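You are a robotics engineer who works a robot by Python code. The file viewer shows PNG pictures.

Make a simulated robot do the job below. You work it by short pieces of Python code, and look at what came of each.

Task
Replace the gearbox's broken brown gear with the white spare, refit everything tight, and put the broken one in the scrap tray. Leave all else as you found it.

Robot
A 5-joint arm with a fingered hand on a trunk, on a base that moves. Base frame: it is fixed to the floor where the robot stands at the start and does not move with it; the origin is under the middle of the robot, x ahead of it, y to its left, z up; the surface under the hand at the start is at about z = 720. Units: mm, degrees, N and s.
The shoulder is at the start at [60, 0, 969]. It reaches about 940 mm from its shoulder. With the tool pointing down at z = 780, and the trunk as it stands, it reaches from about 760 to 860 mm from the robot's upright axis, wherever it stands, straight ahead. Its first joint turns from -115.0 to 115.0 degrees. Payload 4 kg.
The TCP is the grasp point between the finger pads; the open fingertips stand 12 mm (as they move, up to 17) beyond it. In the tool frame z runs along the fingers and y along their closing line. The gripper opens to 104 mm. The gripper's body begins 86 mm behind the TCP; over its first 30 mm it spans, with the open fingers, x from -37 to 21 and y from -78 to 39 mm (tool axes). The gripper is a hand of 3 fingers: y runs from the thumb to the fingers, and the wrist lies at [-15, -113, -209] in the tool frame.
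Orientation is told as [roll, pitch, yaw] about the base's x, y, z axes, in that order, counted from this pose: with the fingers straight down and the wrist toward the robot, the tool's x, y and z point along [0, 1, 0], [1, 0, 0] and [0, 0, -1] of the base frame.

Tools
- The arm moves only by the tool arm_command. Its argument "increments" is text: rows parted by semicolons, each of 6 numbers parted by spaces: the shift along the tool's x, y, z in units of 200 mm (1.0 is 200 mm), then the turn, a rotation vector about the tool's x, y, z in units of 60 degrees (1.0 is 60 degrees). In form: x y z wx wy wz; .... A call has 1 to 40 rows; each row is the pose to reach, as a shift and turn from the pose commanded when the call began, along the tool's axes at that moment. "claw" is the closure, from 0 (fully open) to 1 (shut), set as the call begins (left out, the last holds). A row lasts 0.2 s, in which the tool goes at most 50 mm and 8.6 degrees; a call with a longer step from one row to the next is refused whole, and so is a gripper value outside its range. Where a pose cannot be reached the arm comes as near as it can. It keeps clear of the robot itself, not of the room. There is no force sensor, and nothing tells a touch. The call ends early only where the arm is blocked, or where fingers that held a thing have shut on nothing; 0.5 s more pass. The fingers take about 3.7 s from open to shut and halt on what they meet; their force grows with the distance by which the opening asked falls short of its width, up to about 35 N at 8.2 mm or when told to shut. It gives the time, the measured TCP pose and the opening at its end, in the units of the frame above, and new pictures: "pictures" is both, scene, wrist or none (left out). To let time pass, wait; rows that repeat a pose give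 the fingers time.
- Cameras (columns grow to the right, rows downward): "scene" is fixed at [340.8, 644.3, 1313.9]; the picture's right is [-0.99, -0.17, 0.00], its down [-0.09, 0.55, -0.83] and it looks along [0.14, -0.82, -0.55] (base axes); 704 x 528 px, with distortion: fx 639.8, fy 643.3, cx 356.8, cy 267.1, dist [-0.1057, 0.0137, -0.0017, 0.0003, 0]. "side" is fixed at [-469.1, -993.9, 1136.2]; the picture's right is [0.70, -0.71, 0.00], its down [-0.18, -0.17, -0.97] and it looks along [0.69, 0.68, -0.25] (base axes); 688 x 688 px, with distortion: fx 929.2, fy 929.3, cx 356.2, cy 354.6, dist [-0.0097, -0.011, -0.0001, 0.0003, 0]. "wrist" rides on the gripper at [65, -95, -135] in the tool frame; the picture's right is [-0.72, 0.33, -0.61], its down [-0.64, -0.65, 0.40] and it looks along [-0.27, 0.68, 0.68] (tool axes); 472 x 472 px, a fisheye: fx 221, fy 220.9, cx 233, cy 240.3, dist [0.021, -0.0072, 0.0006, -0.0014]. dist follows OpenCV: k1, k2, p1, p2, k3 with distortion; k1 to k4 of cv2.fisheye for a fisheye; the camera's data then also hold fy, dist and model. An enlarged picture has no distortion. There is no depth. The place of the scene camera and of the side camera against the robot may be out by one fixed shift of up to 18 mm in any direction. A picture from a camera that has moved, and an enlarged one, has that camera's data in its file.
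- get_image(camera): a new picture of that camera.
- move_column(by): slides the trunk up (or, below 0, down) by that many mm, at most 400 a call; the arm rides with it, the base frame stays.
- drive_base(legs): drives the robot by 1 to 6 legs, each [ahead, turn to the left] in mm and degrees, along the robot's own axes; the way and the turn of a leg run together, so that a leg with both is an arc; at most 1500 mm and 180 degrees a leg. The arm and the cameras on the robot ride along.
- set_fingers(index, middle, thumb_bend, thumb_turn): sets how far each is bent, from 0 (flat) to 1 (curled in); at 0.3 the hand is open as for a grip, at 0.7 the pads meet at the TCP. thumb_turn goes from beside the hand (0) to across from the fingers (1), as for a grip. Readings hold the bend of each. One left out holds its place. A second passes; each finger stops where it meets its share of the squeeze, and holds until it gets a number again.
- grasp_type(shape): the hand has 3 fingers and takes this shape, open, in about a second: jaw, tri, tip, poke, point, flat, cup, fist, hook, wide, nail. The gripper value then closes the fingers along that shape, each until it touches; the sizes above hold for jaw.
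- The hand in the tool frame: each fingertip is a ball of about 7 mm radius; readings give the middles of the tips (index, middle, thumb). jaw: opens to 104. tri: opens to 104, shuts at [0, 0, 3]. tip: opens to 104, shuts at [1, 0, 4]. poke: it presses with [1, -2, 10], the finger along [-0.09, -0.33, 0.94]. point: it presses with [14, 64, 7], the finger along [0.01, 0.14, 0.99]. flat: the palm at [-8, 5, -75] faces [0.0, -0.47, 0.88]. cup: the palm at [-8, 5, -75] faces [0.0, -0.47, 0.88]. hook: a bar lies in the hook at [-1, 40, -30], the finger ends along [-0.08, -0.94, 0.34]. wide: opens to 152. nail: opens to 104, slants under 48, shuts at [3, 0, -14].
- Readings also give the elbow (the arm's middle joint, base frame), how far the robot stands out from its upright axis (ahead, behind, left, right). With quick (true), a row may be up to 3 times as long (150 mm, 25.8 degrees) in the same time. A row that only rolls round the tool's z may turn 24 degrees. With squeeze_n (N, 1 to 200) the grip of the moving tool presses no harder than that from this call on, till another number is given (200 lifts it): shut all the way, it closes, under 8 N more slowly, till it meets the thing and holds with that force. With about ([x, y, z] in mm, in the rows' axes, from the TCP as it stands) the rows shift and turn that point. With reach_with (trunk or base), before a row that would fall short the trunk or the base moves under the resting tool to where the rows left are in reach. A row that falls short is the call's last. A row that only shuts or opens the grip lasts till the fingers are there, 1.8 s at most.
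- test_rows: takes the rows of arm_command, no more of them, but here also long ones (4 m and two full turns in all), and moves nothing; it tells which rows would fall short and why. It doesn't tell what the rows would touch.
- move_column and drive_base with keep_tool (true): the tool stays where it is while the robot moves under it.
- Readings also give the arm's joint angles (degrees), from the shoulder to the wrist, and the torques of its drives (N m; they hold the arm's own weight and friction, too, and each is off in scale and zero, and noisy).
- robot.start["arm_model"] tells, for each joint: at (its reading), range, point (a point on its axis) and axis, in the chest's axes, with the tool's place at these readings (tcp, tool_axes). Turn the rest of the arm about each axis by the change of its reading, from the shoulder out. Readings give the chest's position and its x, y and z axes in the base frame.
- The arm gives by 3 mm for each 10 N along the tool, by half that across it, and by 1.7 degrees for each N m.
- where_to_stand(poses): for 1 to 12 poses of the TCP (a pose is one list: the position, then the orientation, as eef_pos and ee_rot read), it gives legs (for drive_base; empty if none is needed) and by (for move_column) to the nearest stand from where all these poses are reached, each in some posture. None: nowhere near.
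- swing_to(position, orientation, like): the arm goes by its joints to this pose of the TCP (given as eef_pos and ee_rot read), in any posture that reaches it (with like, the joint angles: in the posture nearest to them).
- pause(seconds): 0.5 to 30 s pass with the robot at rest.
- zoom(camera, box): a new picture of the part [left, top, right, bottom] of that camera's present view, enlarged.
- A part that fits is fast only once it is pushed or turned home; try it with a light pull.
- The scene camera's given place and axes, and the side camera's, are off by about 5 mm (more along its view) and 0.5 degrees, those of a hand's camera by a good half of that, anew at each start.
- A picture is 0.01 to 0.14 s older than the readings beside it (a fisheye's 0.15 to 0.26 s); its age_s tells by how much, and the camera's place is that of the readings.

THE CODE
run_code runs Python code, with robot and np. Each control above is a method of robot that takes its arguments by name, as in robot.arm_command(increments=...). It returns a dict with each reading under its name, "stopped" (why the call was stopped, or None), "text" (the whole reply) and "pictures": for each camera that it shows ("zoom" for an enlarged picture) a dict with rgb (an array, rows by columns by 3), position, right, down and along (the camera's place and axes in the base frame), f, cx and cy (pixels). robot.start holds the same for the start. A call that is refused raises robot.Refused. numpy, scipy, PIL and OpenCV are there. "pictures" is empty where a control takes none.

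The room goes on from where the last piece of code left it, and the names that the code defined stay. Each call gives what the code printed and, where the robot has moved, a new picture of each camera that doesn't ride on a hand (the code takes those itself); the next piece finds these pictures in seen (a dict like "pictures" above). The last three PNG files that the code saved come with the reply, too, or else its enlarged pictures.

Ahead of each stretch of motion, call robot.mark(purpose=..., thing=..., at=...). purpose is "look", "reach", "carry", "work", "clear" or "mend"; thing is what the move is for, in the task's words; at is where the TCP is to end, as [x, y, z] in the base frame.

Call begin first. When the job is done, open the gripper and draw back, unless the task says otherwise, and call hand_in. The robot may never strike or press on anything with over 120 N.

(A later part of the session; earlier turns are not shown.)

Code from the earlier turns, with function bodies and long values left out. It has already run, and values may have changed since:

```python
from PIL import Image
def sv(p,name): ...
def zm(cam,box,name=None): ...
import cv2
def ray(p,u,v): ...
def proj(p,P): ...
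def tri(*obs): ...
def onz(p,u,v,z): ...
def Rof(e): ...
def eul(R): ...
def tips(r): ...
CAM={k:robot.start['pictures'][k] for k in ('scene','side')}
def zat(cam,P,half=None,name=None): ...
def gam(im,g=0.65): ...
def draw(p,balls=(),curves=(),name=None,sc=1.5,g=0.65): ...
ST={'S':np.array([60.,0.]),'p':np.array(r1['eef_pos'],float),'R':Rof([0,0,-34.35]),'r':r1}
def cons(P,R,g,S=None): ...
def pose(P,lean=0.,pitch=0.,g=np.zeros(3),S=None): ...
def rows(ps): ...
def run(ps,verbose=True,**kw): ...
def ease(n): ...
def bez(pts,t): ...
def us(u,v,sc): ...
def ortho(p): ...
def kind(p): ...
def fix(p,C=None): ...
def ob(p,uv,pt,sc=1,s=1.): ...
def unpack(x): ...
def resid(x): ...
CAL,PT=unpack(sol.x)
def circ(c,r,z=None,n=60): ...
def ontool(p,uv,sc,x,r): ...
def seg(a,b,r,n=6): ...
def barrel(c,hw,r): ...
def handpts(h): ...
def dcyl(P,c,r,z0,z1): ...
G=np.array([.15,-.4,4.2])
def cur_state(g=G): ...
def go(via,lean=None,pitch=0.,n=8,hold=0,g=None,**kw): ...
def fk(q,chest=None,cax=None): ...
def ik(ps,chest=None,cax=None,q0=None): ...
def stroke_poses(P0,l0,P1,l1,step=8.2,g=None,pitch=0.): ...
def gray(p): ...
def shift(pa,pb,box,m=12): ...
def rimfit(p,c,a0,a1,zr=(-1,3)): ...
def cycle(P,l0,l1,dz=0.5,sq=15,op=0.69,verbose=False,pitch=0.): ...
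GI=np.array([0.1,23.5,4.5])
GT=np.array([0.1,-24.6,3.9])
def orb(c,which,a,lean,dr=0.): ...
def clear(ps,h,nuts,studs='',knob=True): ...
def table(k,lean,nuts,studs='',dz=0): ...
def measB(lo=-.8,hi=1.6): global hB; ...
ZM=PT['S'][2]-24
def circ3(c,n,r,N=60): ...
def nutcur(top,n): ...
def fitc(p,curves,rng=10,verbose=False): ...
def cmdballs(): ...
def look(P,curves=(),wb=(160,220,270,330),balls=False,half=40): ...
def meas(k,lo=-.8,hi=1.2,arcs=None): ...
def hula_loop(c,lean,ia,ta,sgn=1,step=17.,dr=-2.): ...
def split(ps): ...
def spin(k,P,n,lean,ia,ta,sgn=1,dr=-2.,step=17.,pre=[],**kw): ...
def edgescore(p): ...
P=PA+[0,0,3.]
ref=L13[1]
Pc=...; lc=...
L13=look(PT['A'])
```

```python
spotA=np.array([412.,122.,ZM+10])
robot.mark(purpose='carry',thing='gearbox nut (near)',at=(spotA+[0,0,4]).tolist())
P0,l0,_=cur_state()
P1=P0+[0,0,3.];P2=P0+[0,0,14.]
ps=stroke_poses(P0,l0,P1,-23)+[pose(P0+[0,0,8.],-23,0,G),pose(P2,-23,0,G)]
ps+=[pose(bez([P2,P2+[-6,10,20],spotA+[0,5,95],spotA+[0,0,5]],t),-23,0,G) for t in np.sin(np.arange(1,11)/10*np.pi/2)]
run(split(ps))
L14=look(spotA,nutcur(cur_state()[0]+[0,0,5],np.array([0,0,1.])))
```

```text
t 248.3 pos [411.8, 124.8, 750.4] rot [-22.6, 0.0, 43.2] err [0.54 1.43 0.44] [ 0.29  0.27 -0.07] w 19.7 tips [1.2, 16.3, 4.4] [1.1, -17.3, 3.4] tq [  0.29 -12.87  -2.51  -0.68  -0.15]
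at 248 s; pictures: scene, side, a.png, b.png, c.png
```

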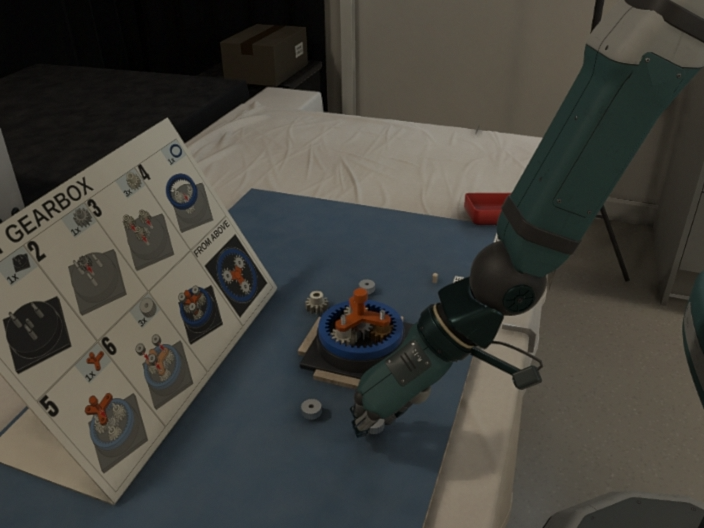

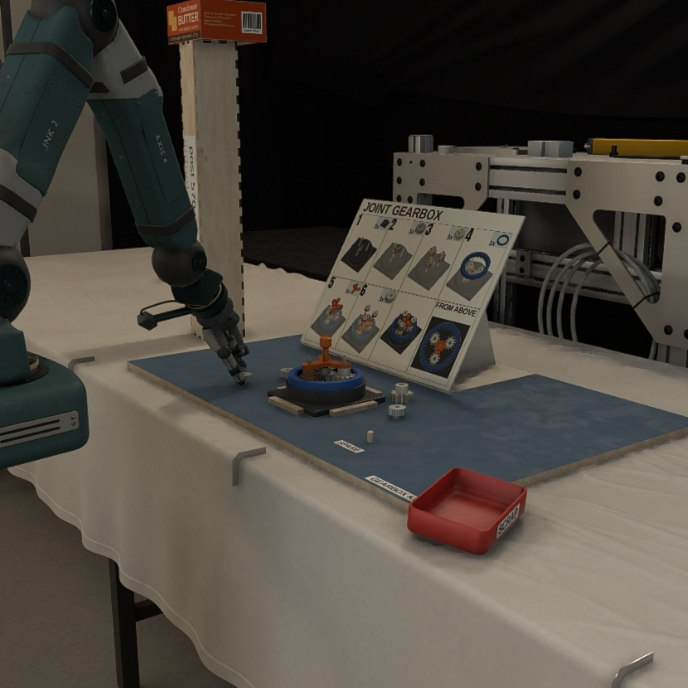

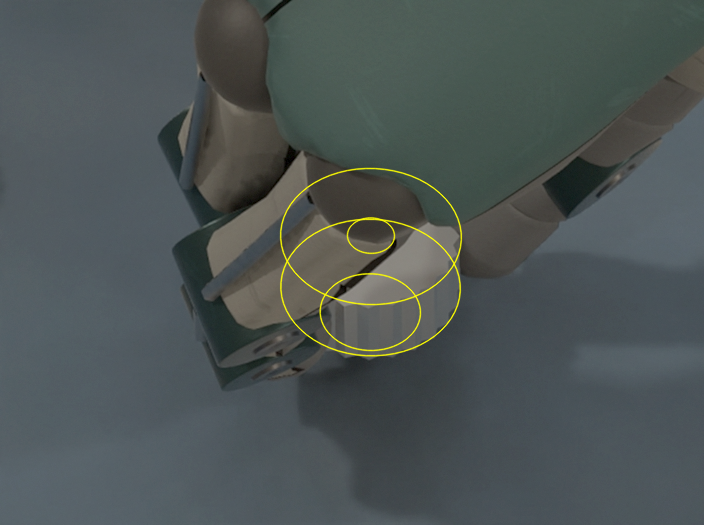

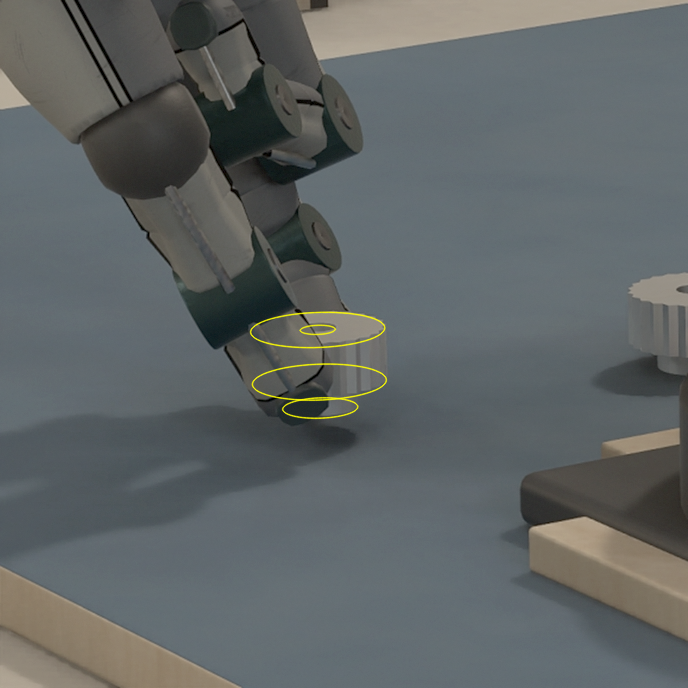

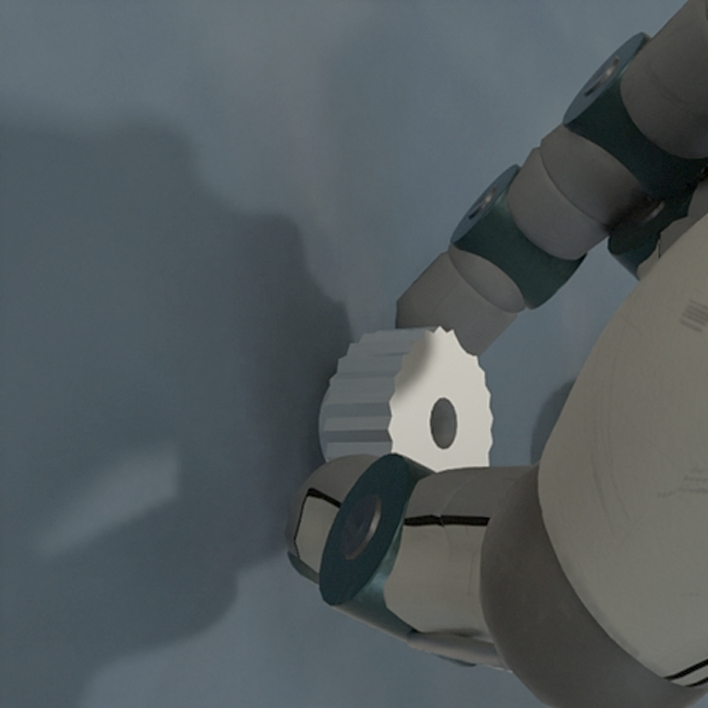

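```python
run([pose(spotA+[0,0,1.8],-23,0,G),pose(spotA+[0,0,0],-23,0,G)])
robot.mark(purpose='clear',thing='gearbox nut (near)',at=(spotA+[0,0,30]).tolist())
run([(ST['p'],ST['R'])],claw=.69)
PK=np.array([PT['K'][0]-.2,PT['K'][1]-.2,821.])
robot.mark(purpose='reach',thing='orange carrier',at=pose(PK,0,0,G)[0].tolist())
P0,l0,_=cur_state()
ps=[pose(bez([P0,P0+[0,0,70],P0+[0,-10,140],PK+[0,10,50],PK+[0,0,25],PK],t),l0+(0-l0)*np.clip((t-.05)/.7,0,1),0,G) for t in ease(15)]
print([round(clear(p,24,'','ABC')) for p in ps])
run(split(ps))
L15=look(PT['K']-[0,0,15],balls=True)
def findnut(spot):
    s=fix(zat('scene',spot,40));o,q=fitc(s,[circ(spot,3.2,ZM+15),circ(spot,12.2,ZM+15)],25);X=onz(s,*(proj(s,[spot[0],spot[1],ZM+15])[0]+o),ZM+15);print(X,q);return X
nutA_top=findnut(spotA)
```

```text
t 249.2 pos [410.9, 125.1, 744.4] rot [-22.7, 0.1, 43.1] err [-0.36  1.73 -0.56] [ 0.15  0.28 -0.17] w 19.7 tips [1.2, 16.3, 4.4] [1.1, -17.3, 3.4] tq [  0.09 -13.65  -2.44  -0.47  -0.19]  
t 250.5 pos [410.9, 125.1, 744.3] rot [-22.7, 0.1, 43.1] err [-0.36  1.73 -0.66] [ 0.15  0.28 -0.17] w 32.7 tips [-0.2, 24.1, 4.6] [1.0, -24.3, 2.9] tq [  0.02 -13.67  -2.56  -0.63  -0.15]  
[115, 114, 113, 109, 103, 92, 77, 56, 35, 20, 12, 8, 7, 7, 7]
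t 253.9 pos [454.3, -23.7, 824.8] rot [0.1, 0.3, -4.5] err [ 0.83  0.4  -0.4 ] [ 0.12  0.29 -0.05] w 32.6 tips [0.4, 22.3, 4.1] [1.0, -24.3, 2.9] tq [  0.79 -12.97  -4.15  -0.63  -0.22]  
[412.45 121.84 746.03] 1.1745278305246263
at 254 s; pictures: scene, side, a.png, b.png, c.png
```

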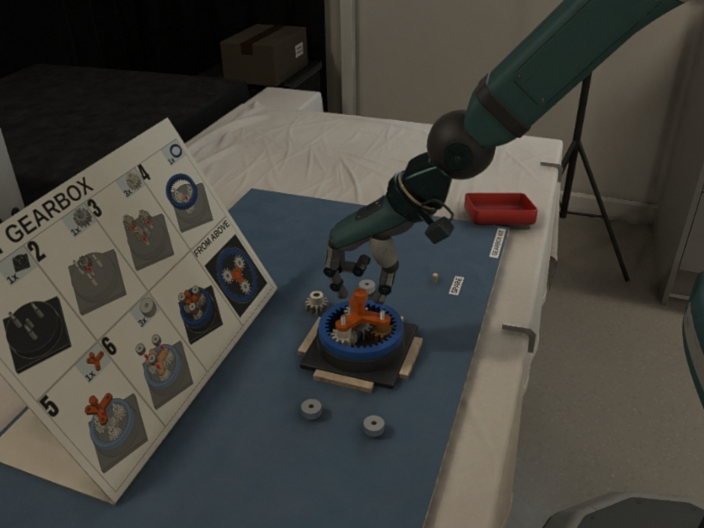

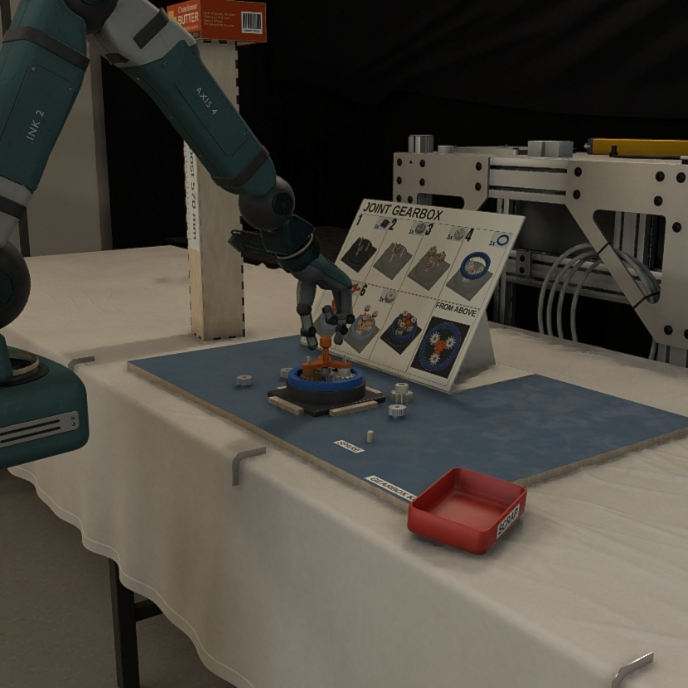

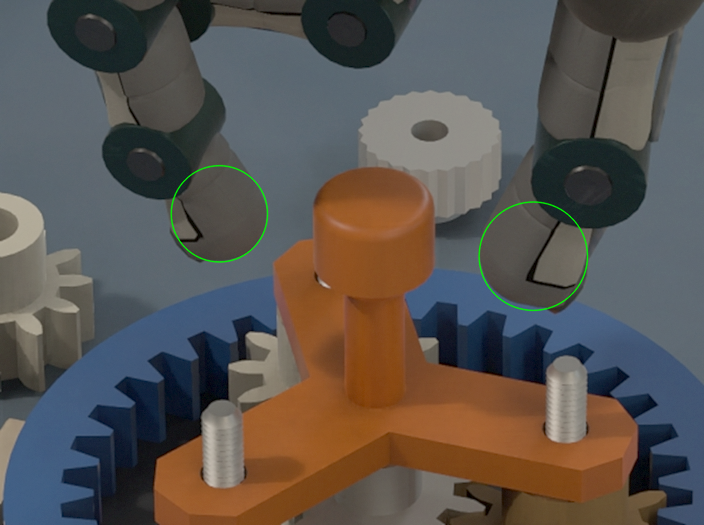

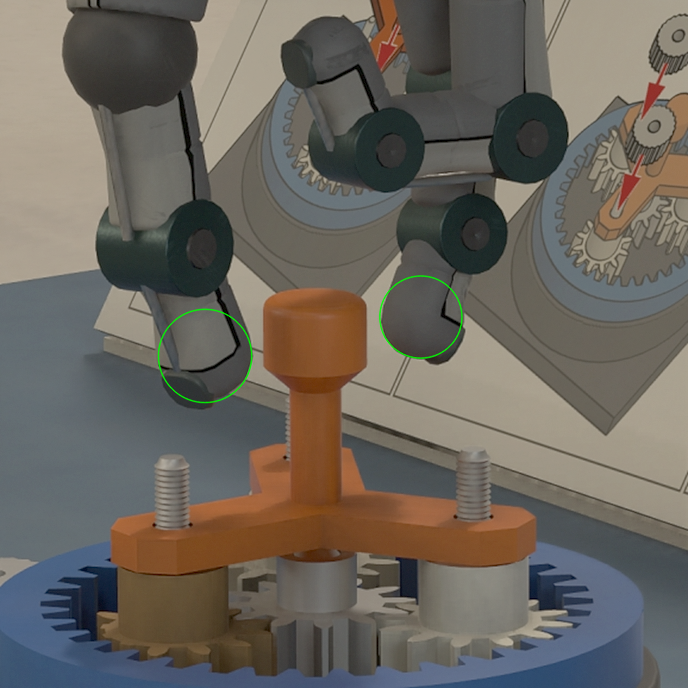

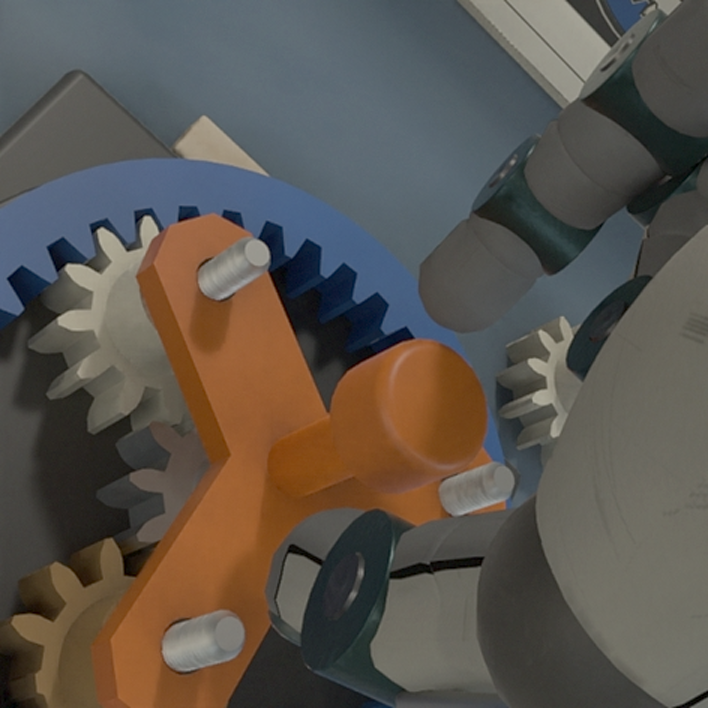

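```python
run([(ST['p'],ST['R'])],claw=1,squeeze_n=14)
Kw0=fix(zm('wrist',[160,220,270,330]))
robot.mark(purpose='carry',thing='orange carrier',at=[455,-255,771])
run([pose(PK+[0,0,z],0,0,G) for z in (1.5,4,8,12,16,21,27)])
L16=look(PT['K']-[0,0,5],half=45)
```

```text
t 255.6 pos [454.3, -23.7, 824.8] rot [0.1, 0.3, -4.5] err [ 0.83  0.4  -0.4 ] [ 0.12  0.29 -0.05] w 12.7 tips [0.2, 11.8, 4.1] [0.3, -15.2, 3.0] tq [  0.22 -13.2   -4.22  -0.48  -0.16]  
t 257.4 pos [452.9, -23.1, 850.4] rot [0.1, 0.4, -4.5] err [-0.57  1.   -1.8 ] [ 0.13  0.39 -0.05] w 12.6 tips [0.2, 11.8, 4.1] [0.3, -15.2, 3.0] tq [  0.16 -12.53  -4.83  -0.58  -0.15]
at 257 s; pictures: scene, side, a.png, b.png, c.png
```

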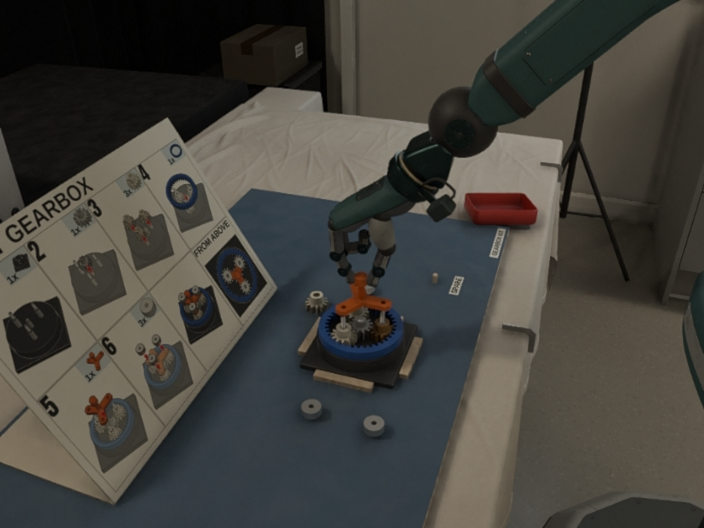

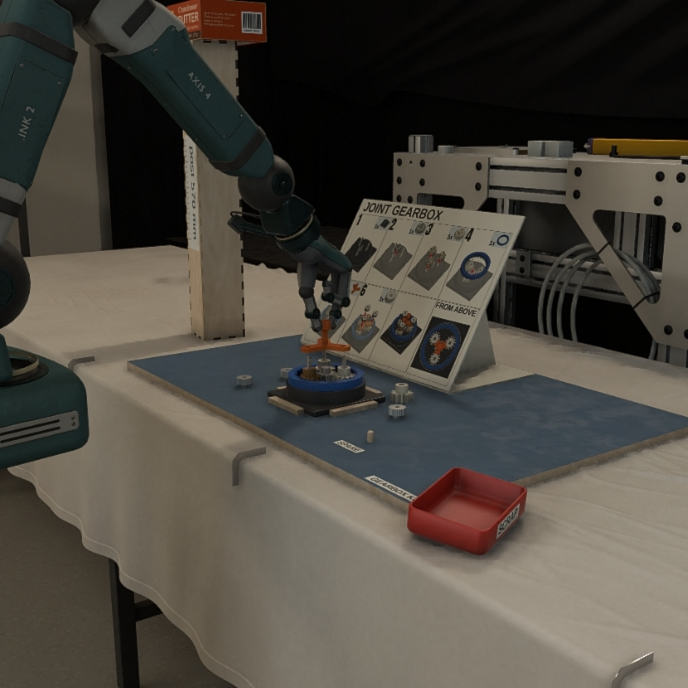

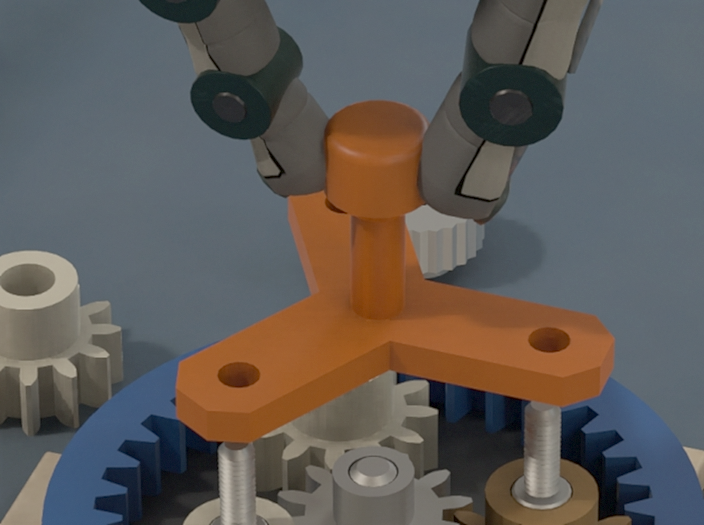

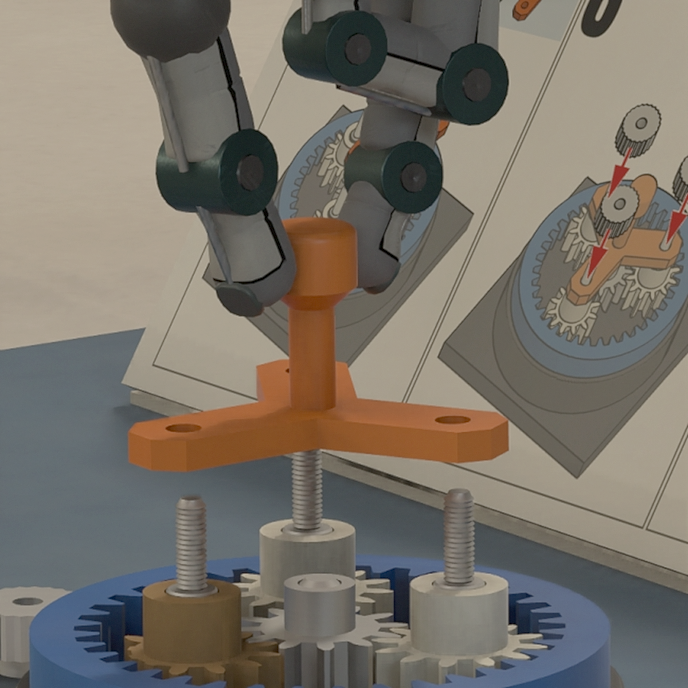

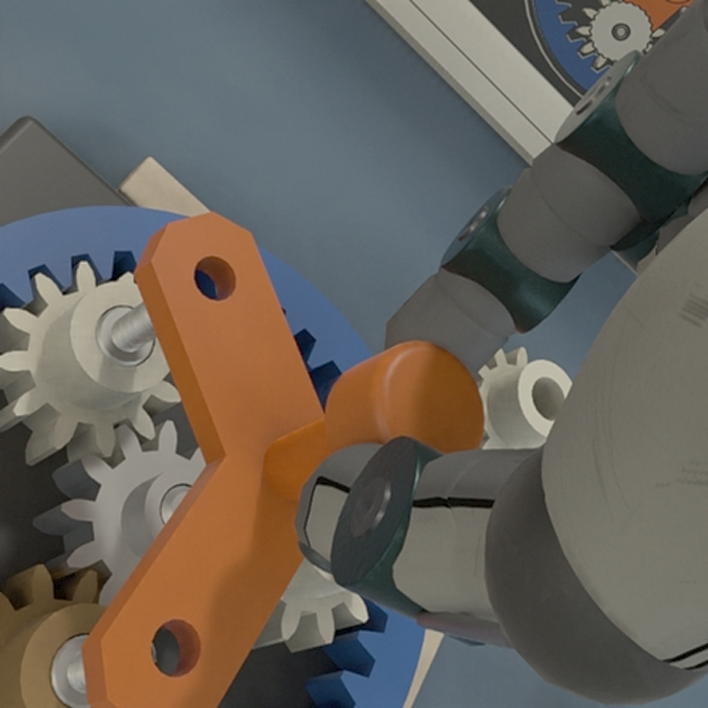

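```python
print('holeA',tri((L16[0],549.5,340),(L16[1],183.5,428)),'studA',tri((L15[0],566.5,363),(L15[1],172,458)),'hubA',tri((L16[0],541.5,495),(L16[1],191.5,592)))
spotK=np.array([455.,-245.,ZM+36.2])
P0,l0,_=cur_state()
ps=[pose(bez([P0,P0+[0,-30,25],spotK+[0,0,90],spotK+[0,0,5]],t),0,0,G) for t in ease(12)]
run(split(ps))
L17=look(spotK-[0,0,15],[circ(spotK,30,ZM+12),circ(spotK,38,ZM+5)],half=45)
```

```text
holeA (array([422.33, -18.82, 817.78]), [array([-0.04,  0.02, -0.04]), array([ 0.04, -0.02,  0.04])]) studA (array([423.32, -19.72, 803.82]), [array([ 0.05, -0.03,  0.05]), array([-0.05,  0.03, -0.05])]) hubA (array([423.37, -19.12, 784.84]), [array([-0.14,  0.08, -0.12]), array([ 0.14, -0.08,  0.12])])
t 260.2 pos [455.6, -243.5, 775.5] rot [0.1, 0.4, -27.4] err [ 0.31  1.82 -0.93] [ 0.27  0.31 -0.05] w 12.6 tips [0.2, 11.8, 4.1] [0.3, -15.2, 3.0] tq [  0.21 -16.55  -3.79  -0.73  -0.2 ]
at 260 s; pictures: scene, side, a.png, b.png, c.png
```

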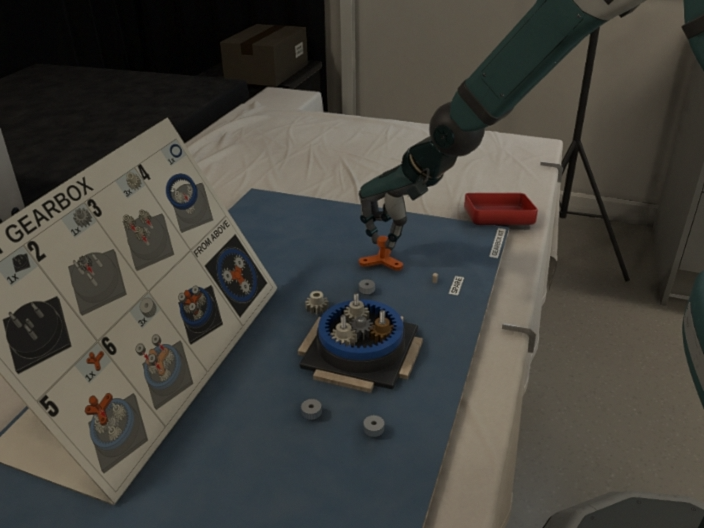

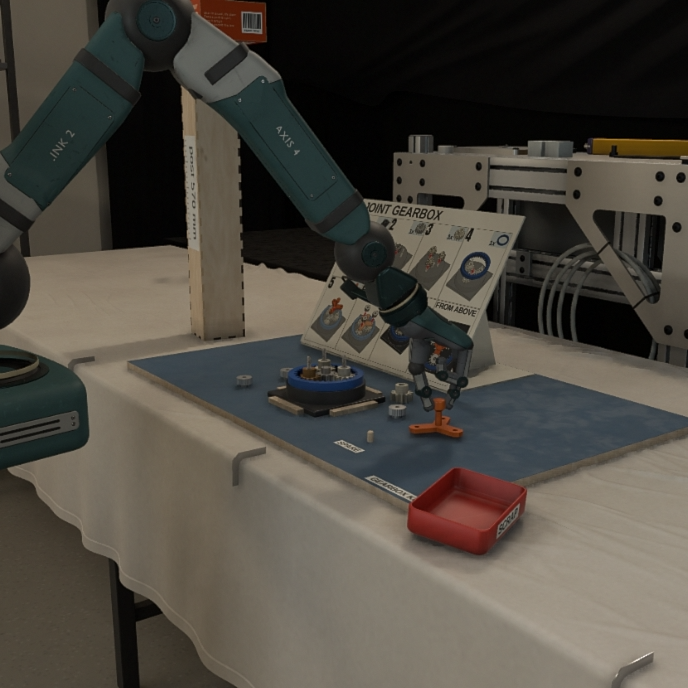

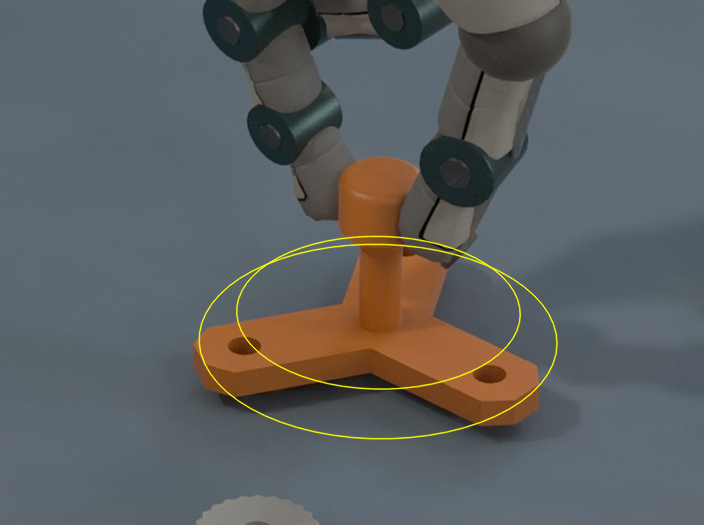

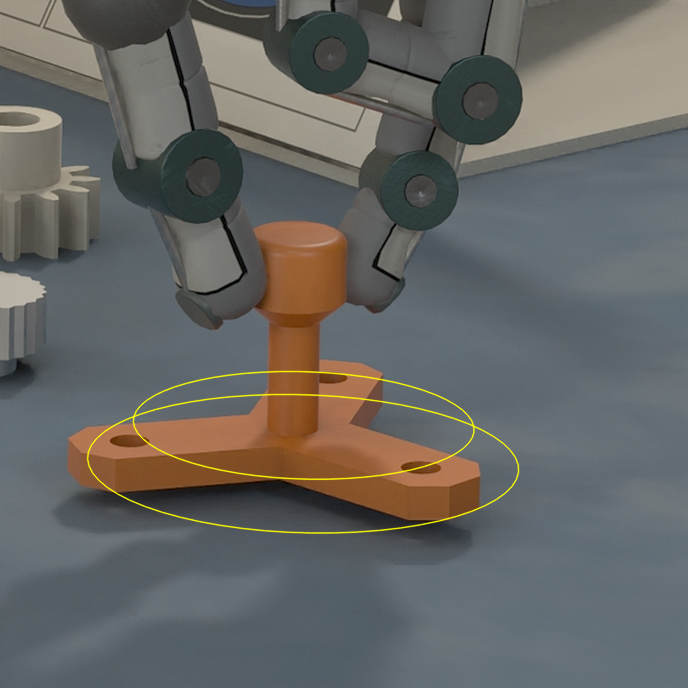

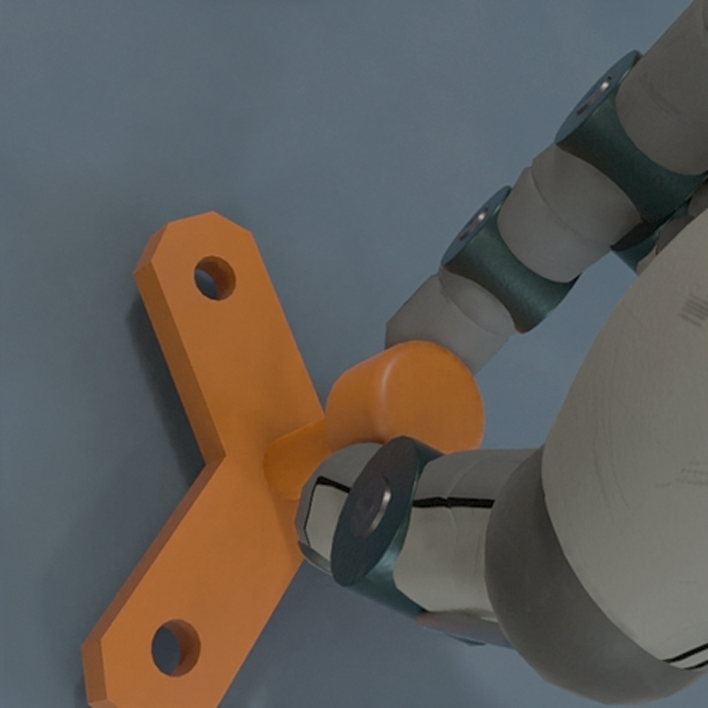

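```python
print(tri((L17[0],489,374),(L17[1],129,440.5)),tri((L17[0],245,346),(L17[1],328,378.5)))
run([pose(spotK+[0,0,2],0,0,G),pose(spotK+[0,0,0.2],0,0,G)])
robot.mark(purpose='clear',thing='orange carrier',at=(spotK+[0,0,40]).tolist())
run([(ST['p'],ST['R'])],claw=.76)
GB=fix(zat('scene',[453,-24,778],45));GBd=fix(zat('side',[453,-24,778],45));SP=fix(zat('scene',PT['S']-[0,0,12],25))
def rect(p,c,z,half=60,res=8):
    g=(np.arange(int(2*half*res))+.5)/res-half;X,Y=np.meshgrid(g,g)   # picture: up=+x, left=+y
    P=np.stack([c[0]-Y.ravel(),c[1]-X.ravel(),np.full(X.size,z)],1);uv=proj(p,P).astype(np.float32)
    return cv2.remap(gam(p['rgb']),uv[:,0].reshape(X.shape),uv[:,1].reshape(X.shape),cv2.INTER_CUBIC)
draw(GB,[],[],'a.png',1.5);Image.fromarray(rect(GB,PT['K'],773)).save('b.png');Image.fromarray(rect(SP,PT['S'],743,25,16)).save('c.png')
TR=fix(zm('side',[390,440,540,570]));TS=fix(zm('scene',[450,175,550,250]))
cs=[onz(TR,u,v,755) for u,v in ((88,343),(295,174),(627,270),(430,463))];print(np.array(cs),np.mean(cs,0),proj(fix(CAM['scene']),cs))
```

```text
(array([ 429.1 , -226.74,  741.69]), [array([-0.1 ,  0.06, -0.11]), array([ 0.1 , -0.06,  0.11])]) (array([ 480.98, -229.19,  741.63]), [array([-0.08,  0.05, -0.1 ]), array([ 0.08, -0.05,  0.1 ])])
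t 261.0 pos [454.6, -244.0, 769.9] rot [0.1, 0.4, -27.4] err [-0.69  1.32 -1.73] [ 0.27  0.31 -0.05] w 12.6 tips [0.2, 11.8, 4.1] [0.3, -15.2, 3.0] tq [  0.04 -16.22  -4.45  -0.53  -0.16]  
t 262.3 pos [454.6, -243.9, 770.0] rot [0.1, 0.4, -27.4] err [-0.69  1.42 -1.63] [ 0.27  0.31 -0.05] w 24.9 tips [-0.2, 20.1, 3.5] [-0.3, -21.0, 2.9] tq [ -0.01 -16.47  -3.9   -0.56  -0.19]  
[[ 202.39 -413.86  755.  ]
 [ 317.66 -380.78  755.  ]
 [ 323.76 -475.97  755.  ]
 [ 205.77 -507.53  755.  ]] [ 262.39 -444.53  755.  ] [[533.18 212.47]
 [469.   216.16]
 [467.23 191.89]
 [528.78 189.2 ]]
at 262 s; pictures: scene, side, a.png, b.png, c.png
```

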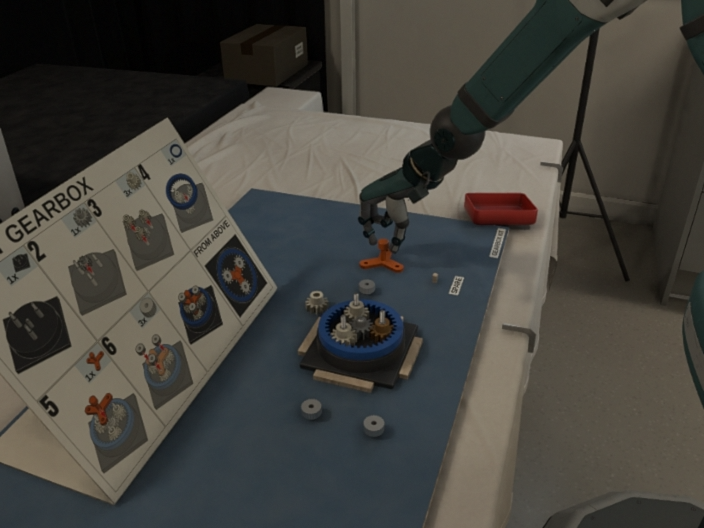

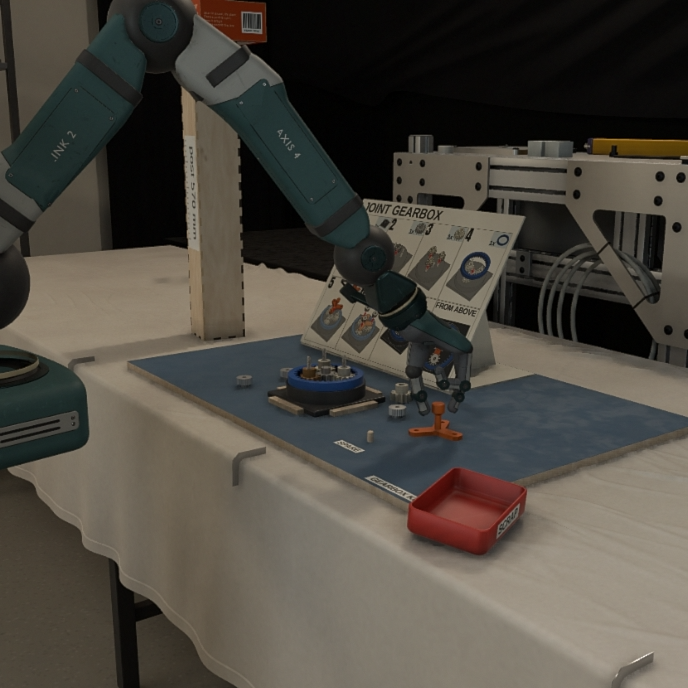

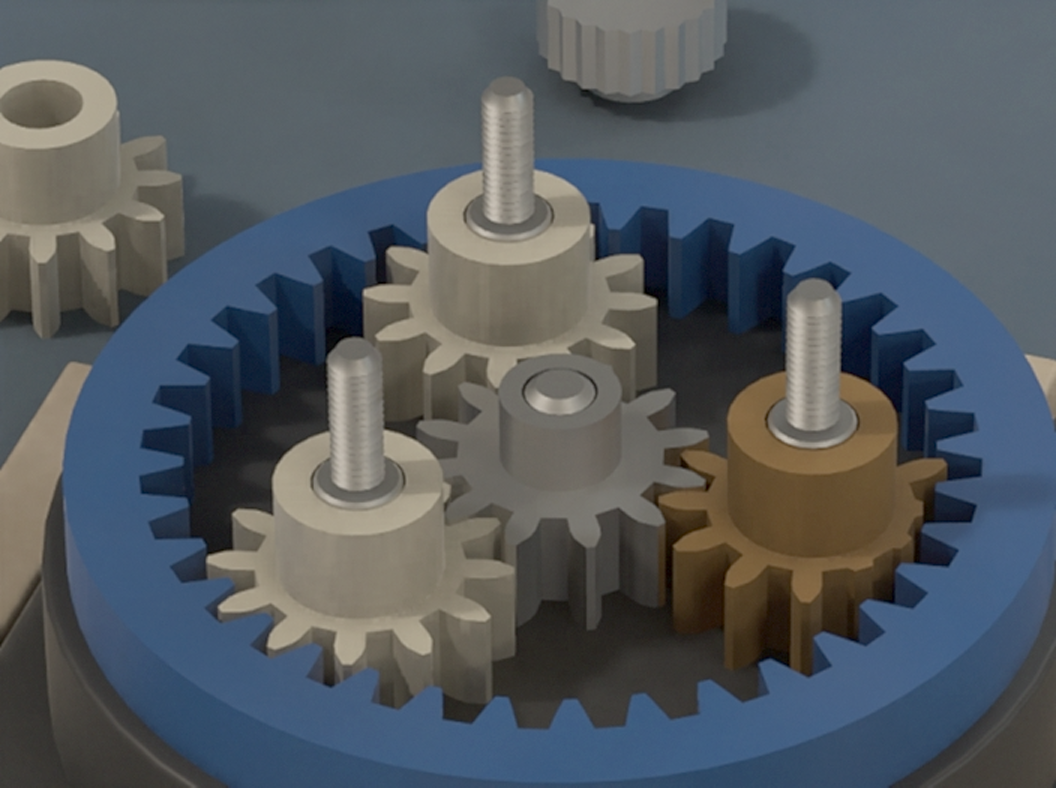

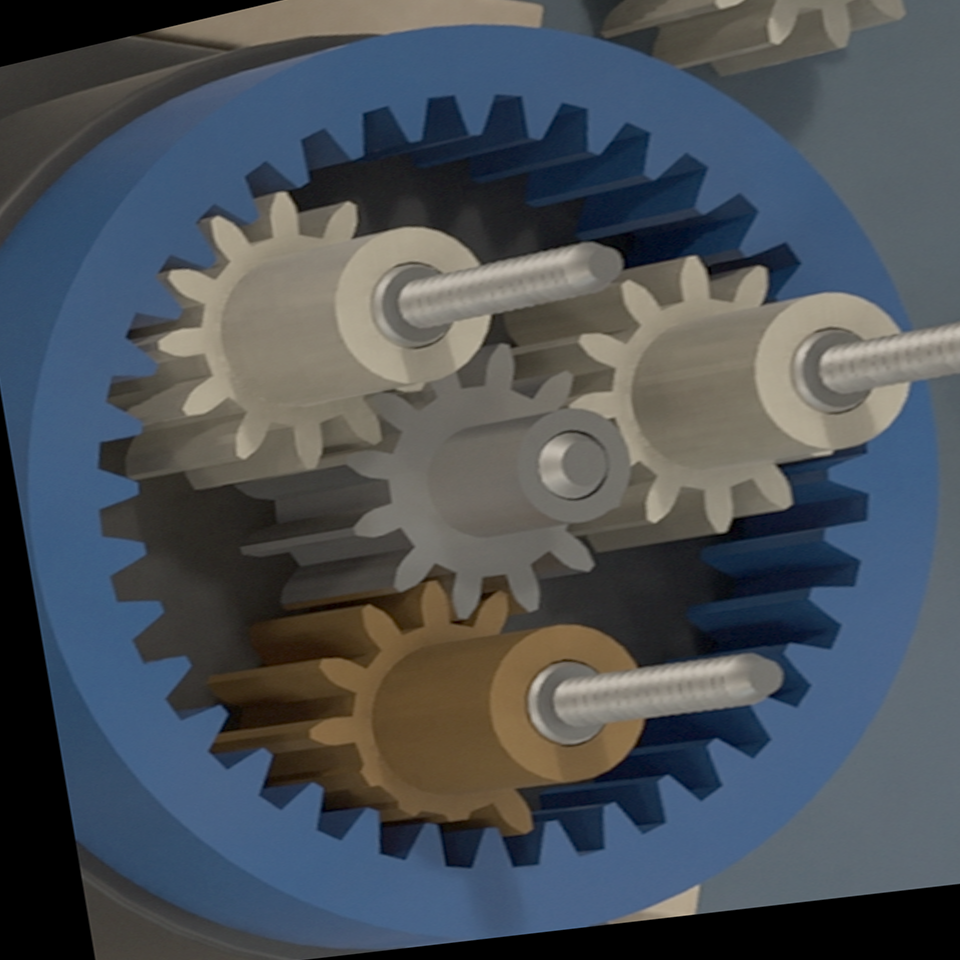

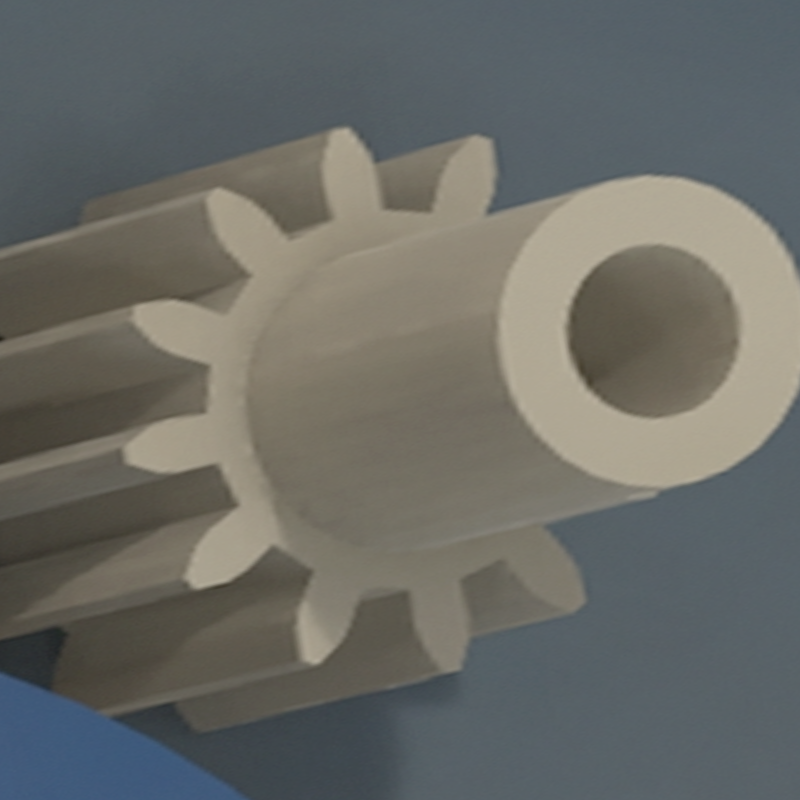

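```python
PG=np.array([423.4,-19.35,782.0])
def clearG(ps,h):
    Hh=handpts(h);P=ps[0]+Hh[:,:3]@ps[1].T
    d=[dcyl(P,PT['K'],7,760,782.5)]+[dcyl(P,PT[k],9.8,760,785) for k in 'BC']+[dcyl(P,PT[k],3,780,804) for k in 'ABC']
    return np.array([(x-Hh[:,3]).min() for x in d]).round(1)
for l in (-10,-14,-18,-22,-26): print(l,clearG(pose(PG,l,0,G),20.5),clearG(pose(PG,l,0,G),18.5),clearG(pose(PG,l,0,G),14.5))
robot.mark(purpose='reach',thing='broken brown gear',at=pose(PG,-22,0,G)[0].tolist())
P0,l0,_=cur_state()
ps=[pose(bez([P0,P0+[0,0,60],P0+[0,30,110],PG+[0,-5,110],PG+[0,0,45],PG+[0,0,1.]],t),l0+(-22-l0)*np.clip((t-.1)/.65,0,1),0,G) for t in ease(16)]
print([clearG(p,20.5).min() for p in ps])
run(split(ps))
def cmdballs(h=20.5): return [(ST['p']+ST['R']@(GI-[0,24-h,0]),7.2),(ST['p']+ST['R']@(GT+[0,24-h,0]),8)]
L18=look(PG,balls=True)
```

```text
-10 [-1.5 24.6 10.3  6.8 19.6 10. ] [-0.2 25.3 11.3  6.8 19.6 11. ] [ 2.4 26.  13.6  3.7 19.6 12.9]
-14 [ 0.  26.4 10.6  6.8 24.5 11.2] [ 1.1 26.9 11.7  6.8 24.5 12.4] [ 3.6 28.1 14.   3.7 24.5 14.4]
-18 [ 1.6 28.1 11.2  7.4 29.6 13.7] [ 2.5 28.4 12.3  7.4 29.6 14.7] [ 4.7 29.3 14.7  3.7 29.6 15.4]
-22 [ 3.2 29.7 12.1  7.7 34.5 14.2] [ 3.8 29.9 13.5  7.7 34.5 15.5] [ 5.6 30.4 15.7  3.7 34.5 15.7]
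-26 [ 4.6 31.2 13.2  7.7 38.  15.4] [ 5.1 31.2 14.6  7.7 38.  16.6] [ 6.5 31.4 16.8  3.7 38.2 17. ]
[np.float64(159.7), np.float64(159.8), np.float64(159.1), np.float64(157.1), np.float64(151.0), np.float64(137.4), np.float64(111.5), np.float64(80.8), np.float64(54.2), np.float64(37.3), np.float64(29.3), np.float64(14.6), np.float64(9.4), np.float64(6.4), np.float64(3.5), np.float64(3.2)]
t 266.4 pos [422.9, -17.9, 788.7] rot [-21.8, 0.0, 25.0] err [-0.25 -0.02  1.75] [ 0.18  0.08 -0.13] w 24.9 tips [-0.3, 19.1, 3.6] [-0.3, -21.0, 2.9] tq [  0.46 -11.82  -3.63  -0.72  -0.16]
at 266 s; pictures: scene, side, a.png, b.png, c.png
```

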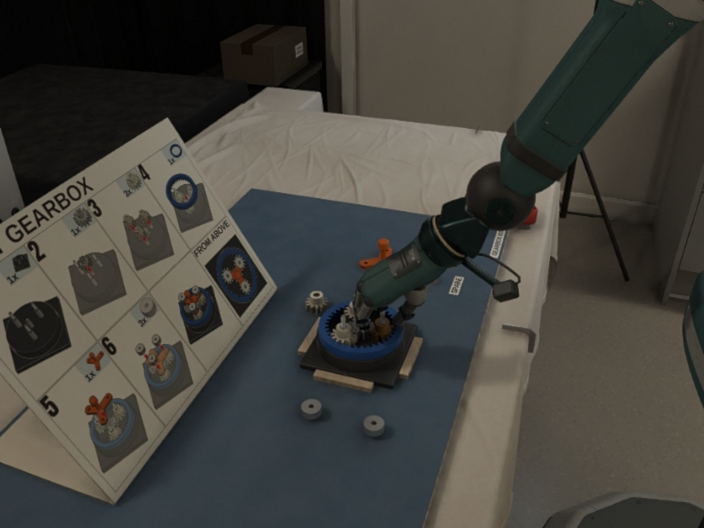

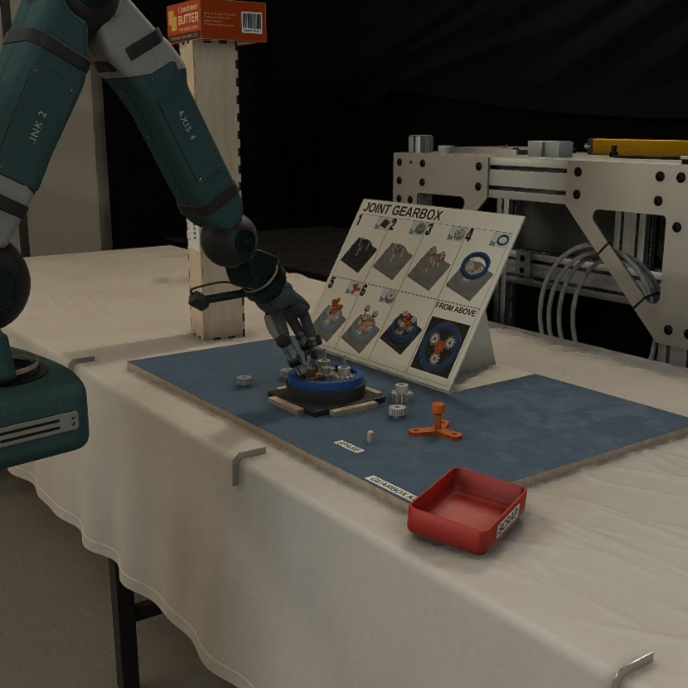

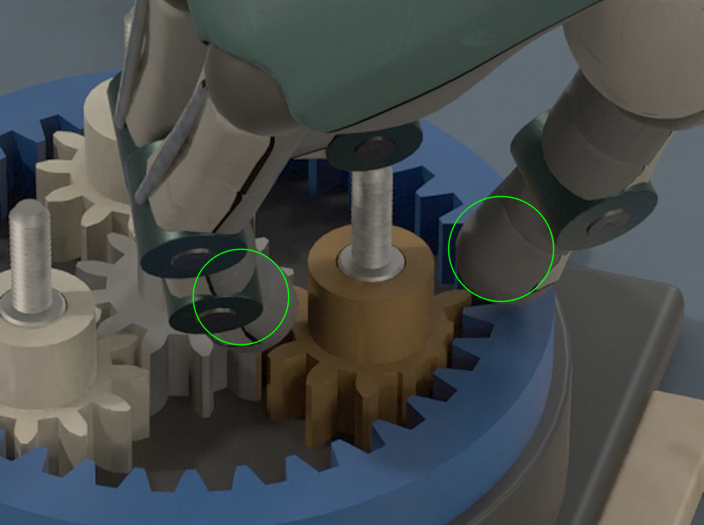

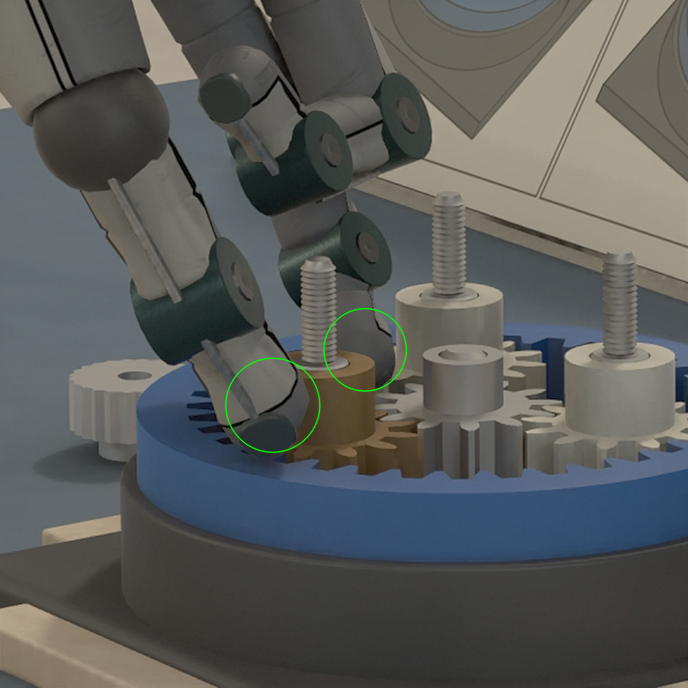

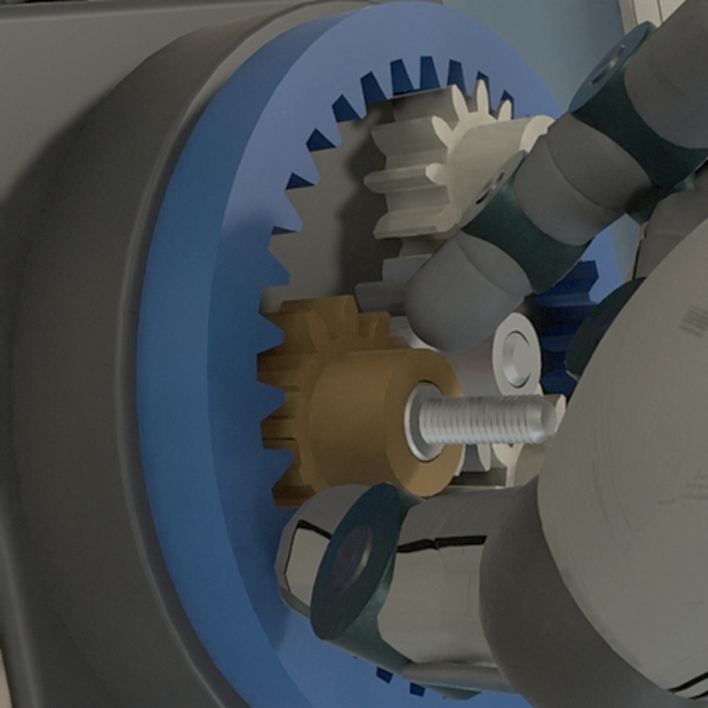

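```python
Pg=PG+[.6,0,-.5]
run([pose(Pg,-22,0,G)])
run([(ST['p'],ST['R'])],claw=1,squeeze_n=12)
Gw0=fix(zm('wrist',[160,220,270,330]))
if 9<ST['r']['grip_width']<20:
    robot.mark(purpose='carry',thing='broken brown gear',at=[262,-444,750])
    run([pose(Pg+[0,0,z],-22,0,G) for z in (1.5,4,8,13,19,26,34,42,50)])
L19=look(PG+[0,0,25],half=45)
```

```text
t 267.1 pos [423.0, -16.5, 786.9] rot [-21.8, 0.0, 25.0] err [-0.75  1.38  1.45] [ 0.18  0.08 -0.13] w 24.9 tips [-0.3, 19.1, 3.6] [-0.3, -21.0, 2.9] tq [  0.35 -11.49  -2.86  -0.58  -0.14]  
t 268.4 pos [423.0, -16.5, 786.5] rot [-21.8, 0.0, 25.0] err [-0.75  1.38  1.05] [ 0.18  0.08 -0.13] w 16.3 tips [1.0, 13.0, 5.0] [-0.4, -16.6, 3.4] tq [  0.2  -12.28  -3.07  -0.66  -0.14]  
t 270.6 pos [422.7, -18.2, 836.5] rot [-21.8, 0.0, 25.0] err [-1.05 -0.32  1.05] [ 0.18  0.08 -0.13] w 16.9 tips [1.0, 14.7, 3.4] [0.4, -14.8, 3.1] tq [  0.69 -11.59  -4.08  -0.53  -0.16]
at 271 s; pictures: scene, side, a.png, b.png, c.png
```

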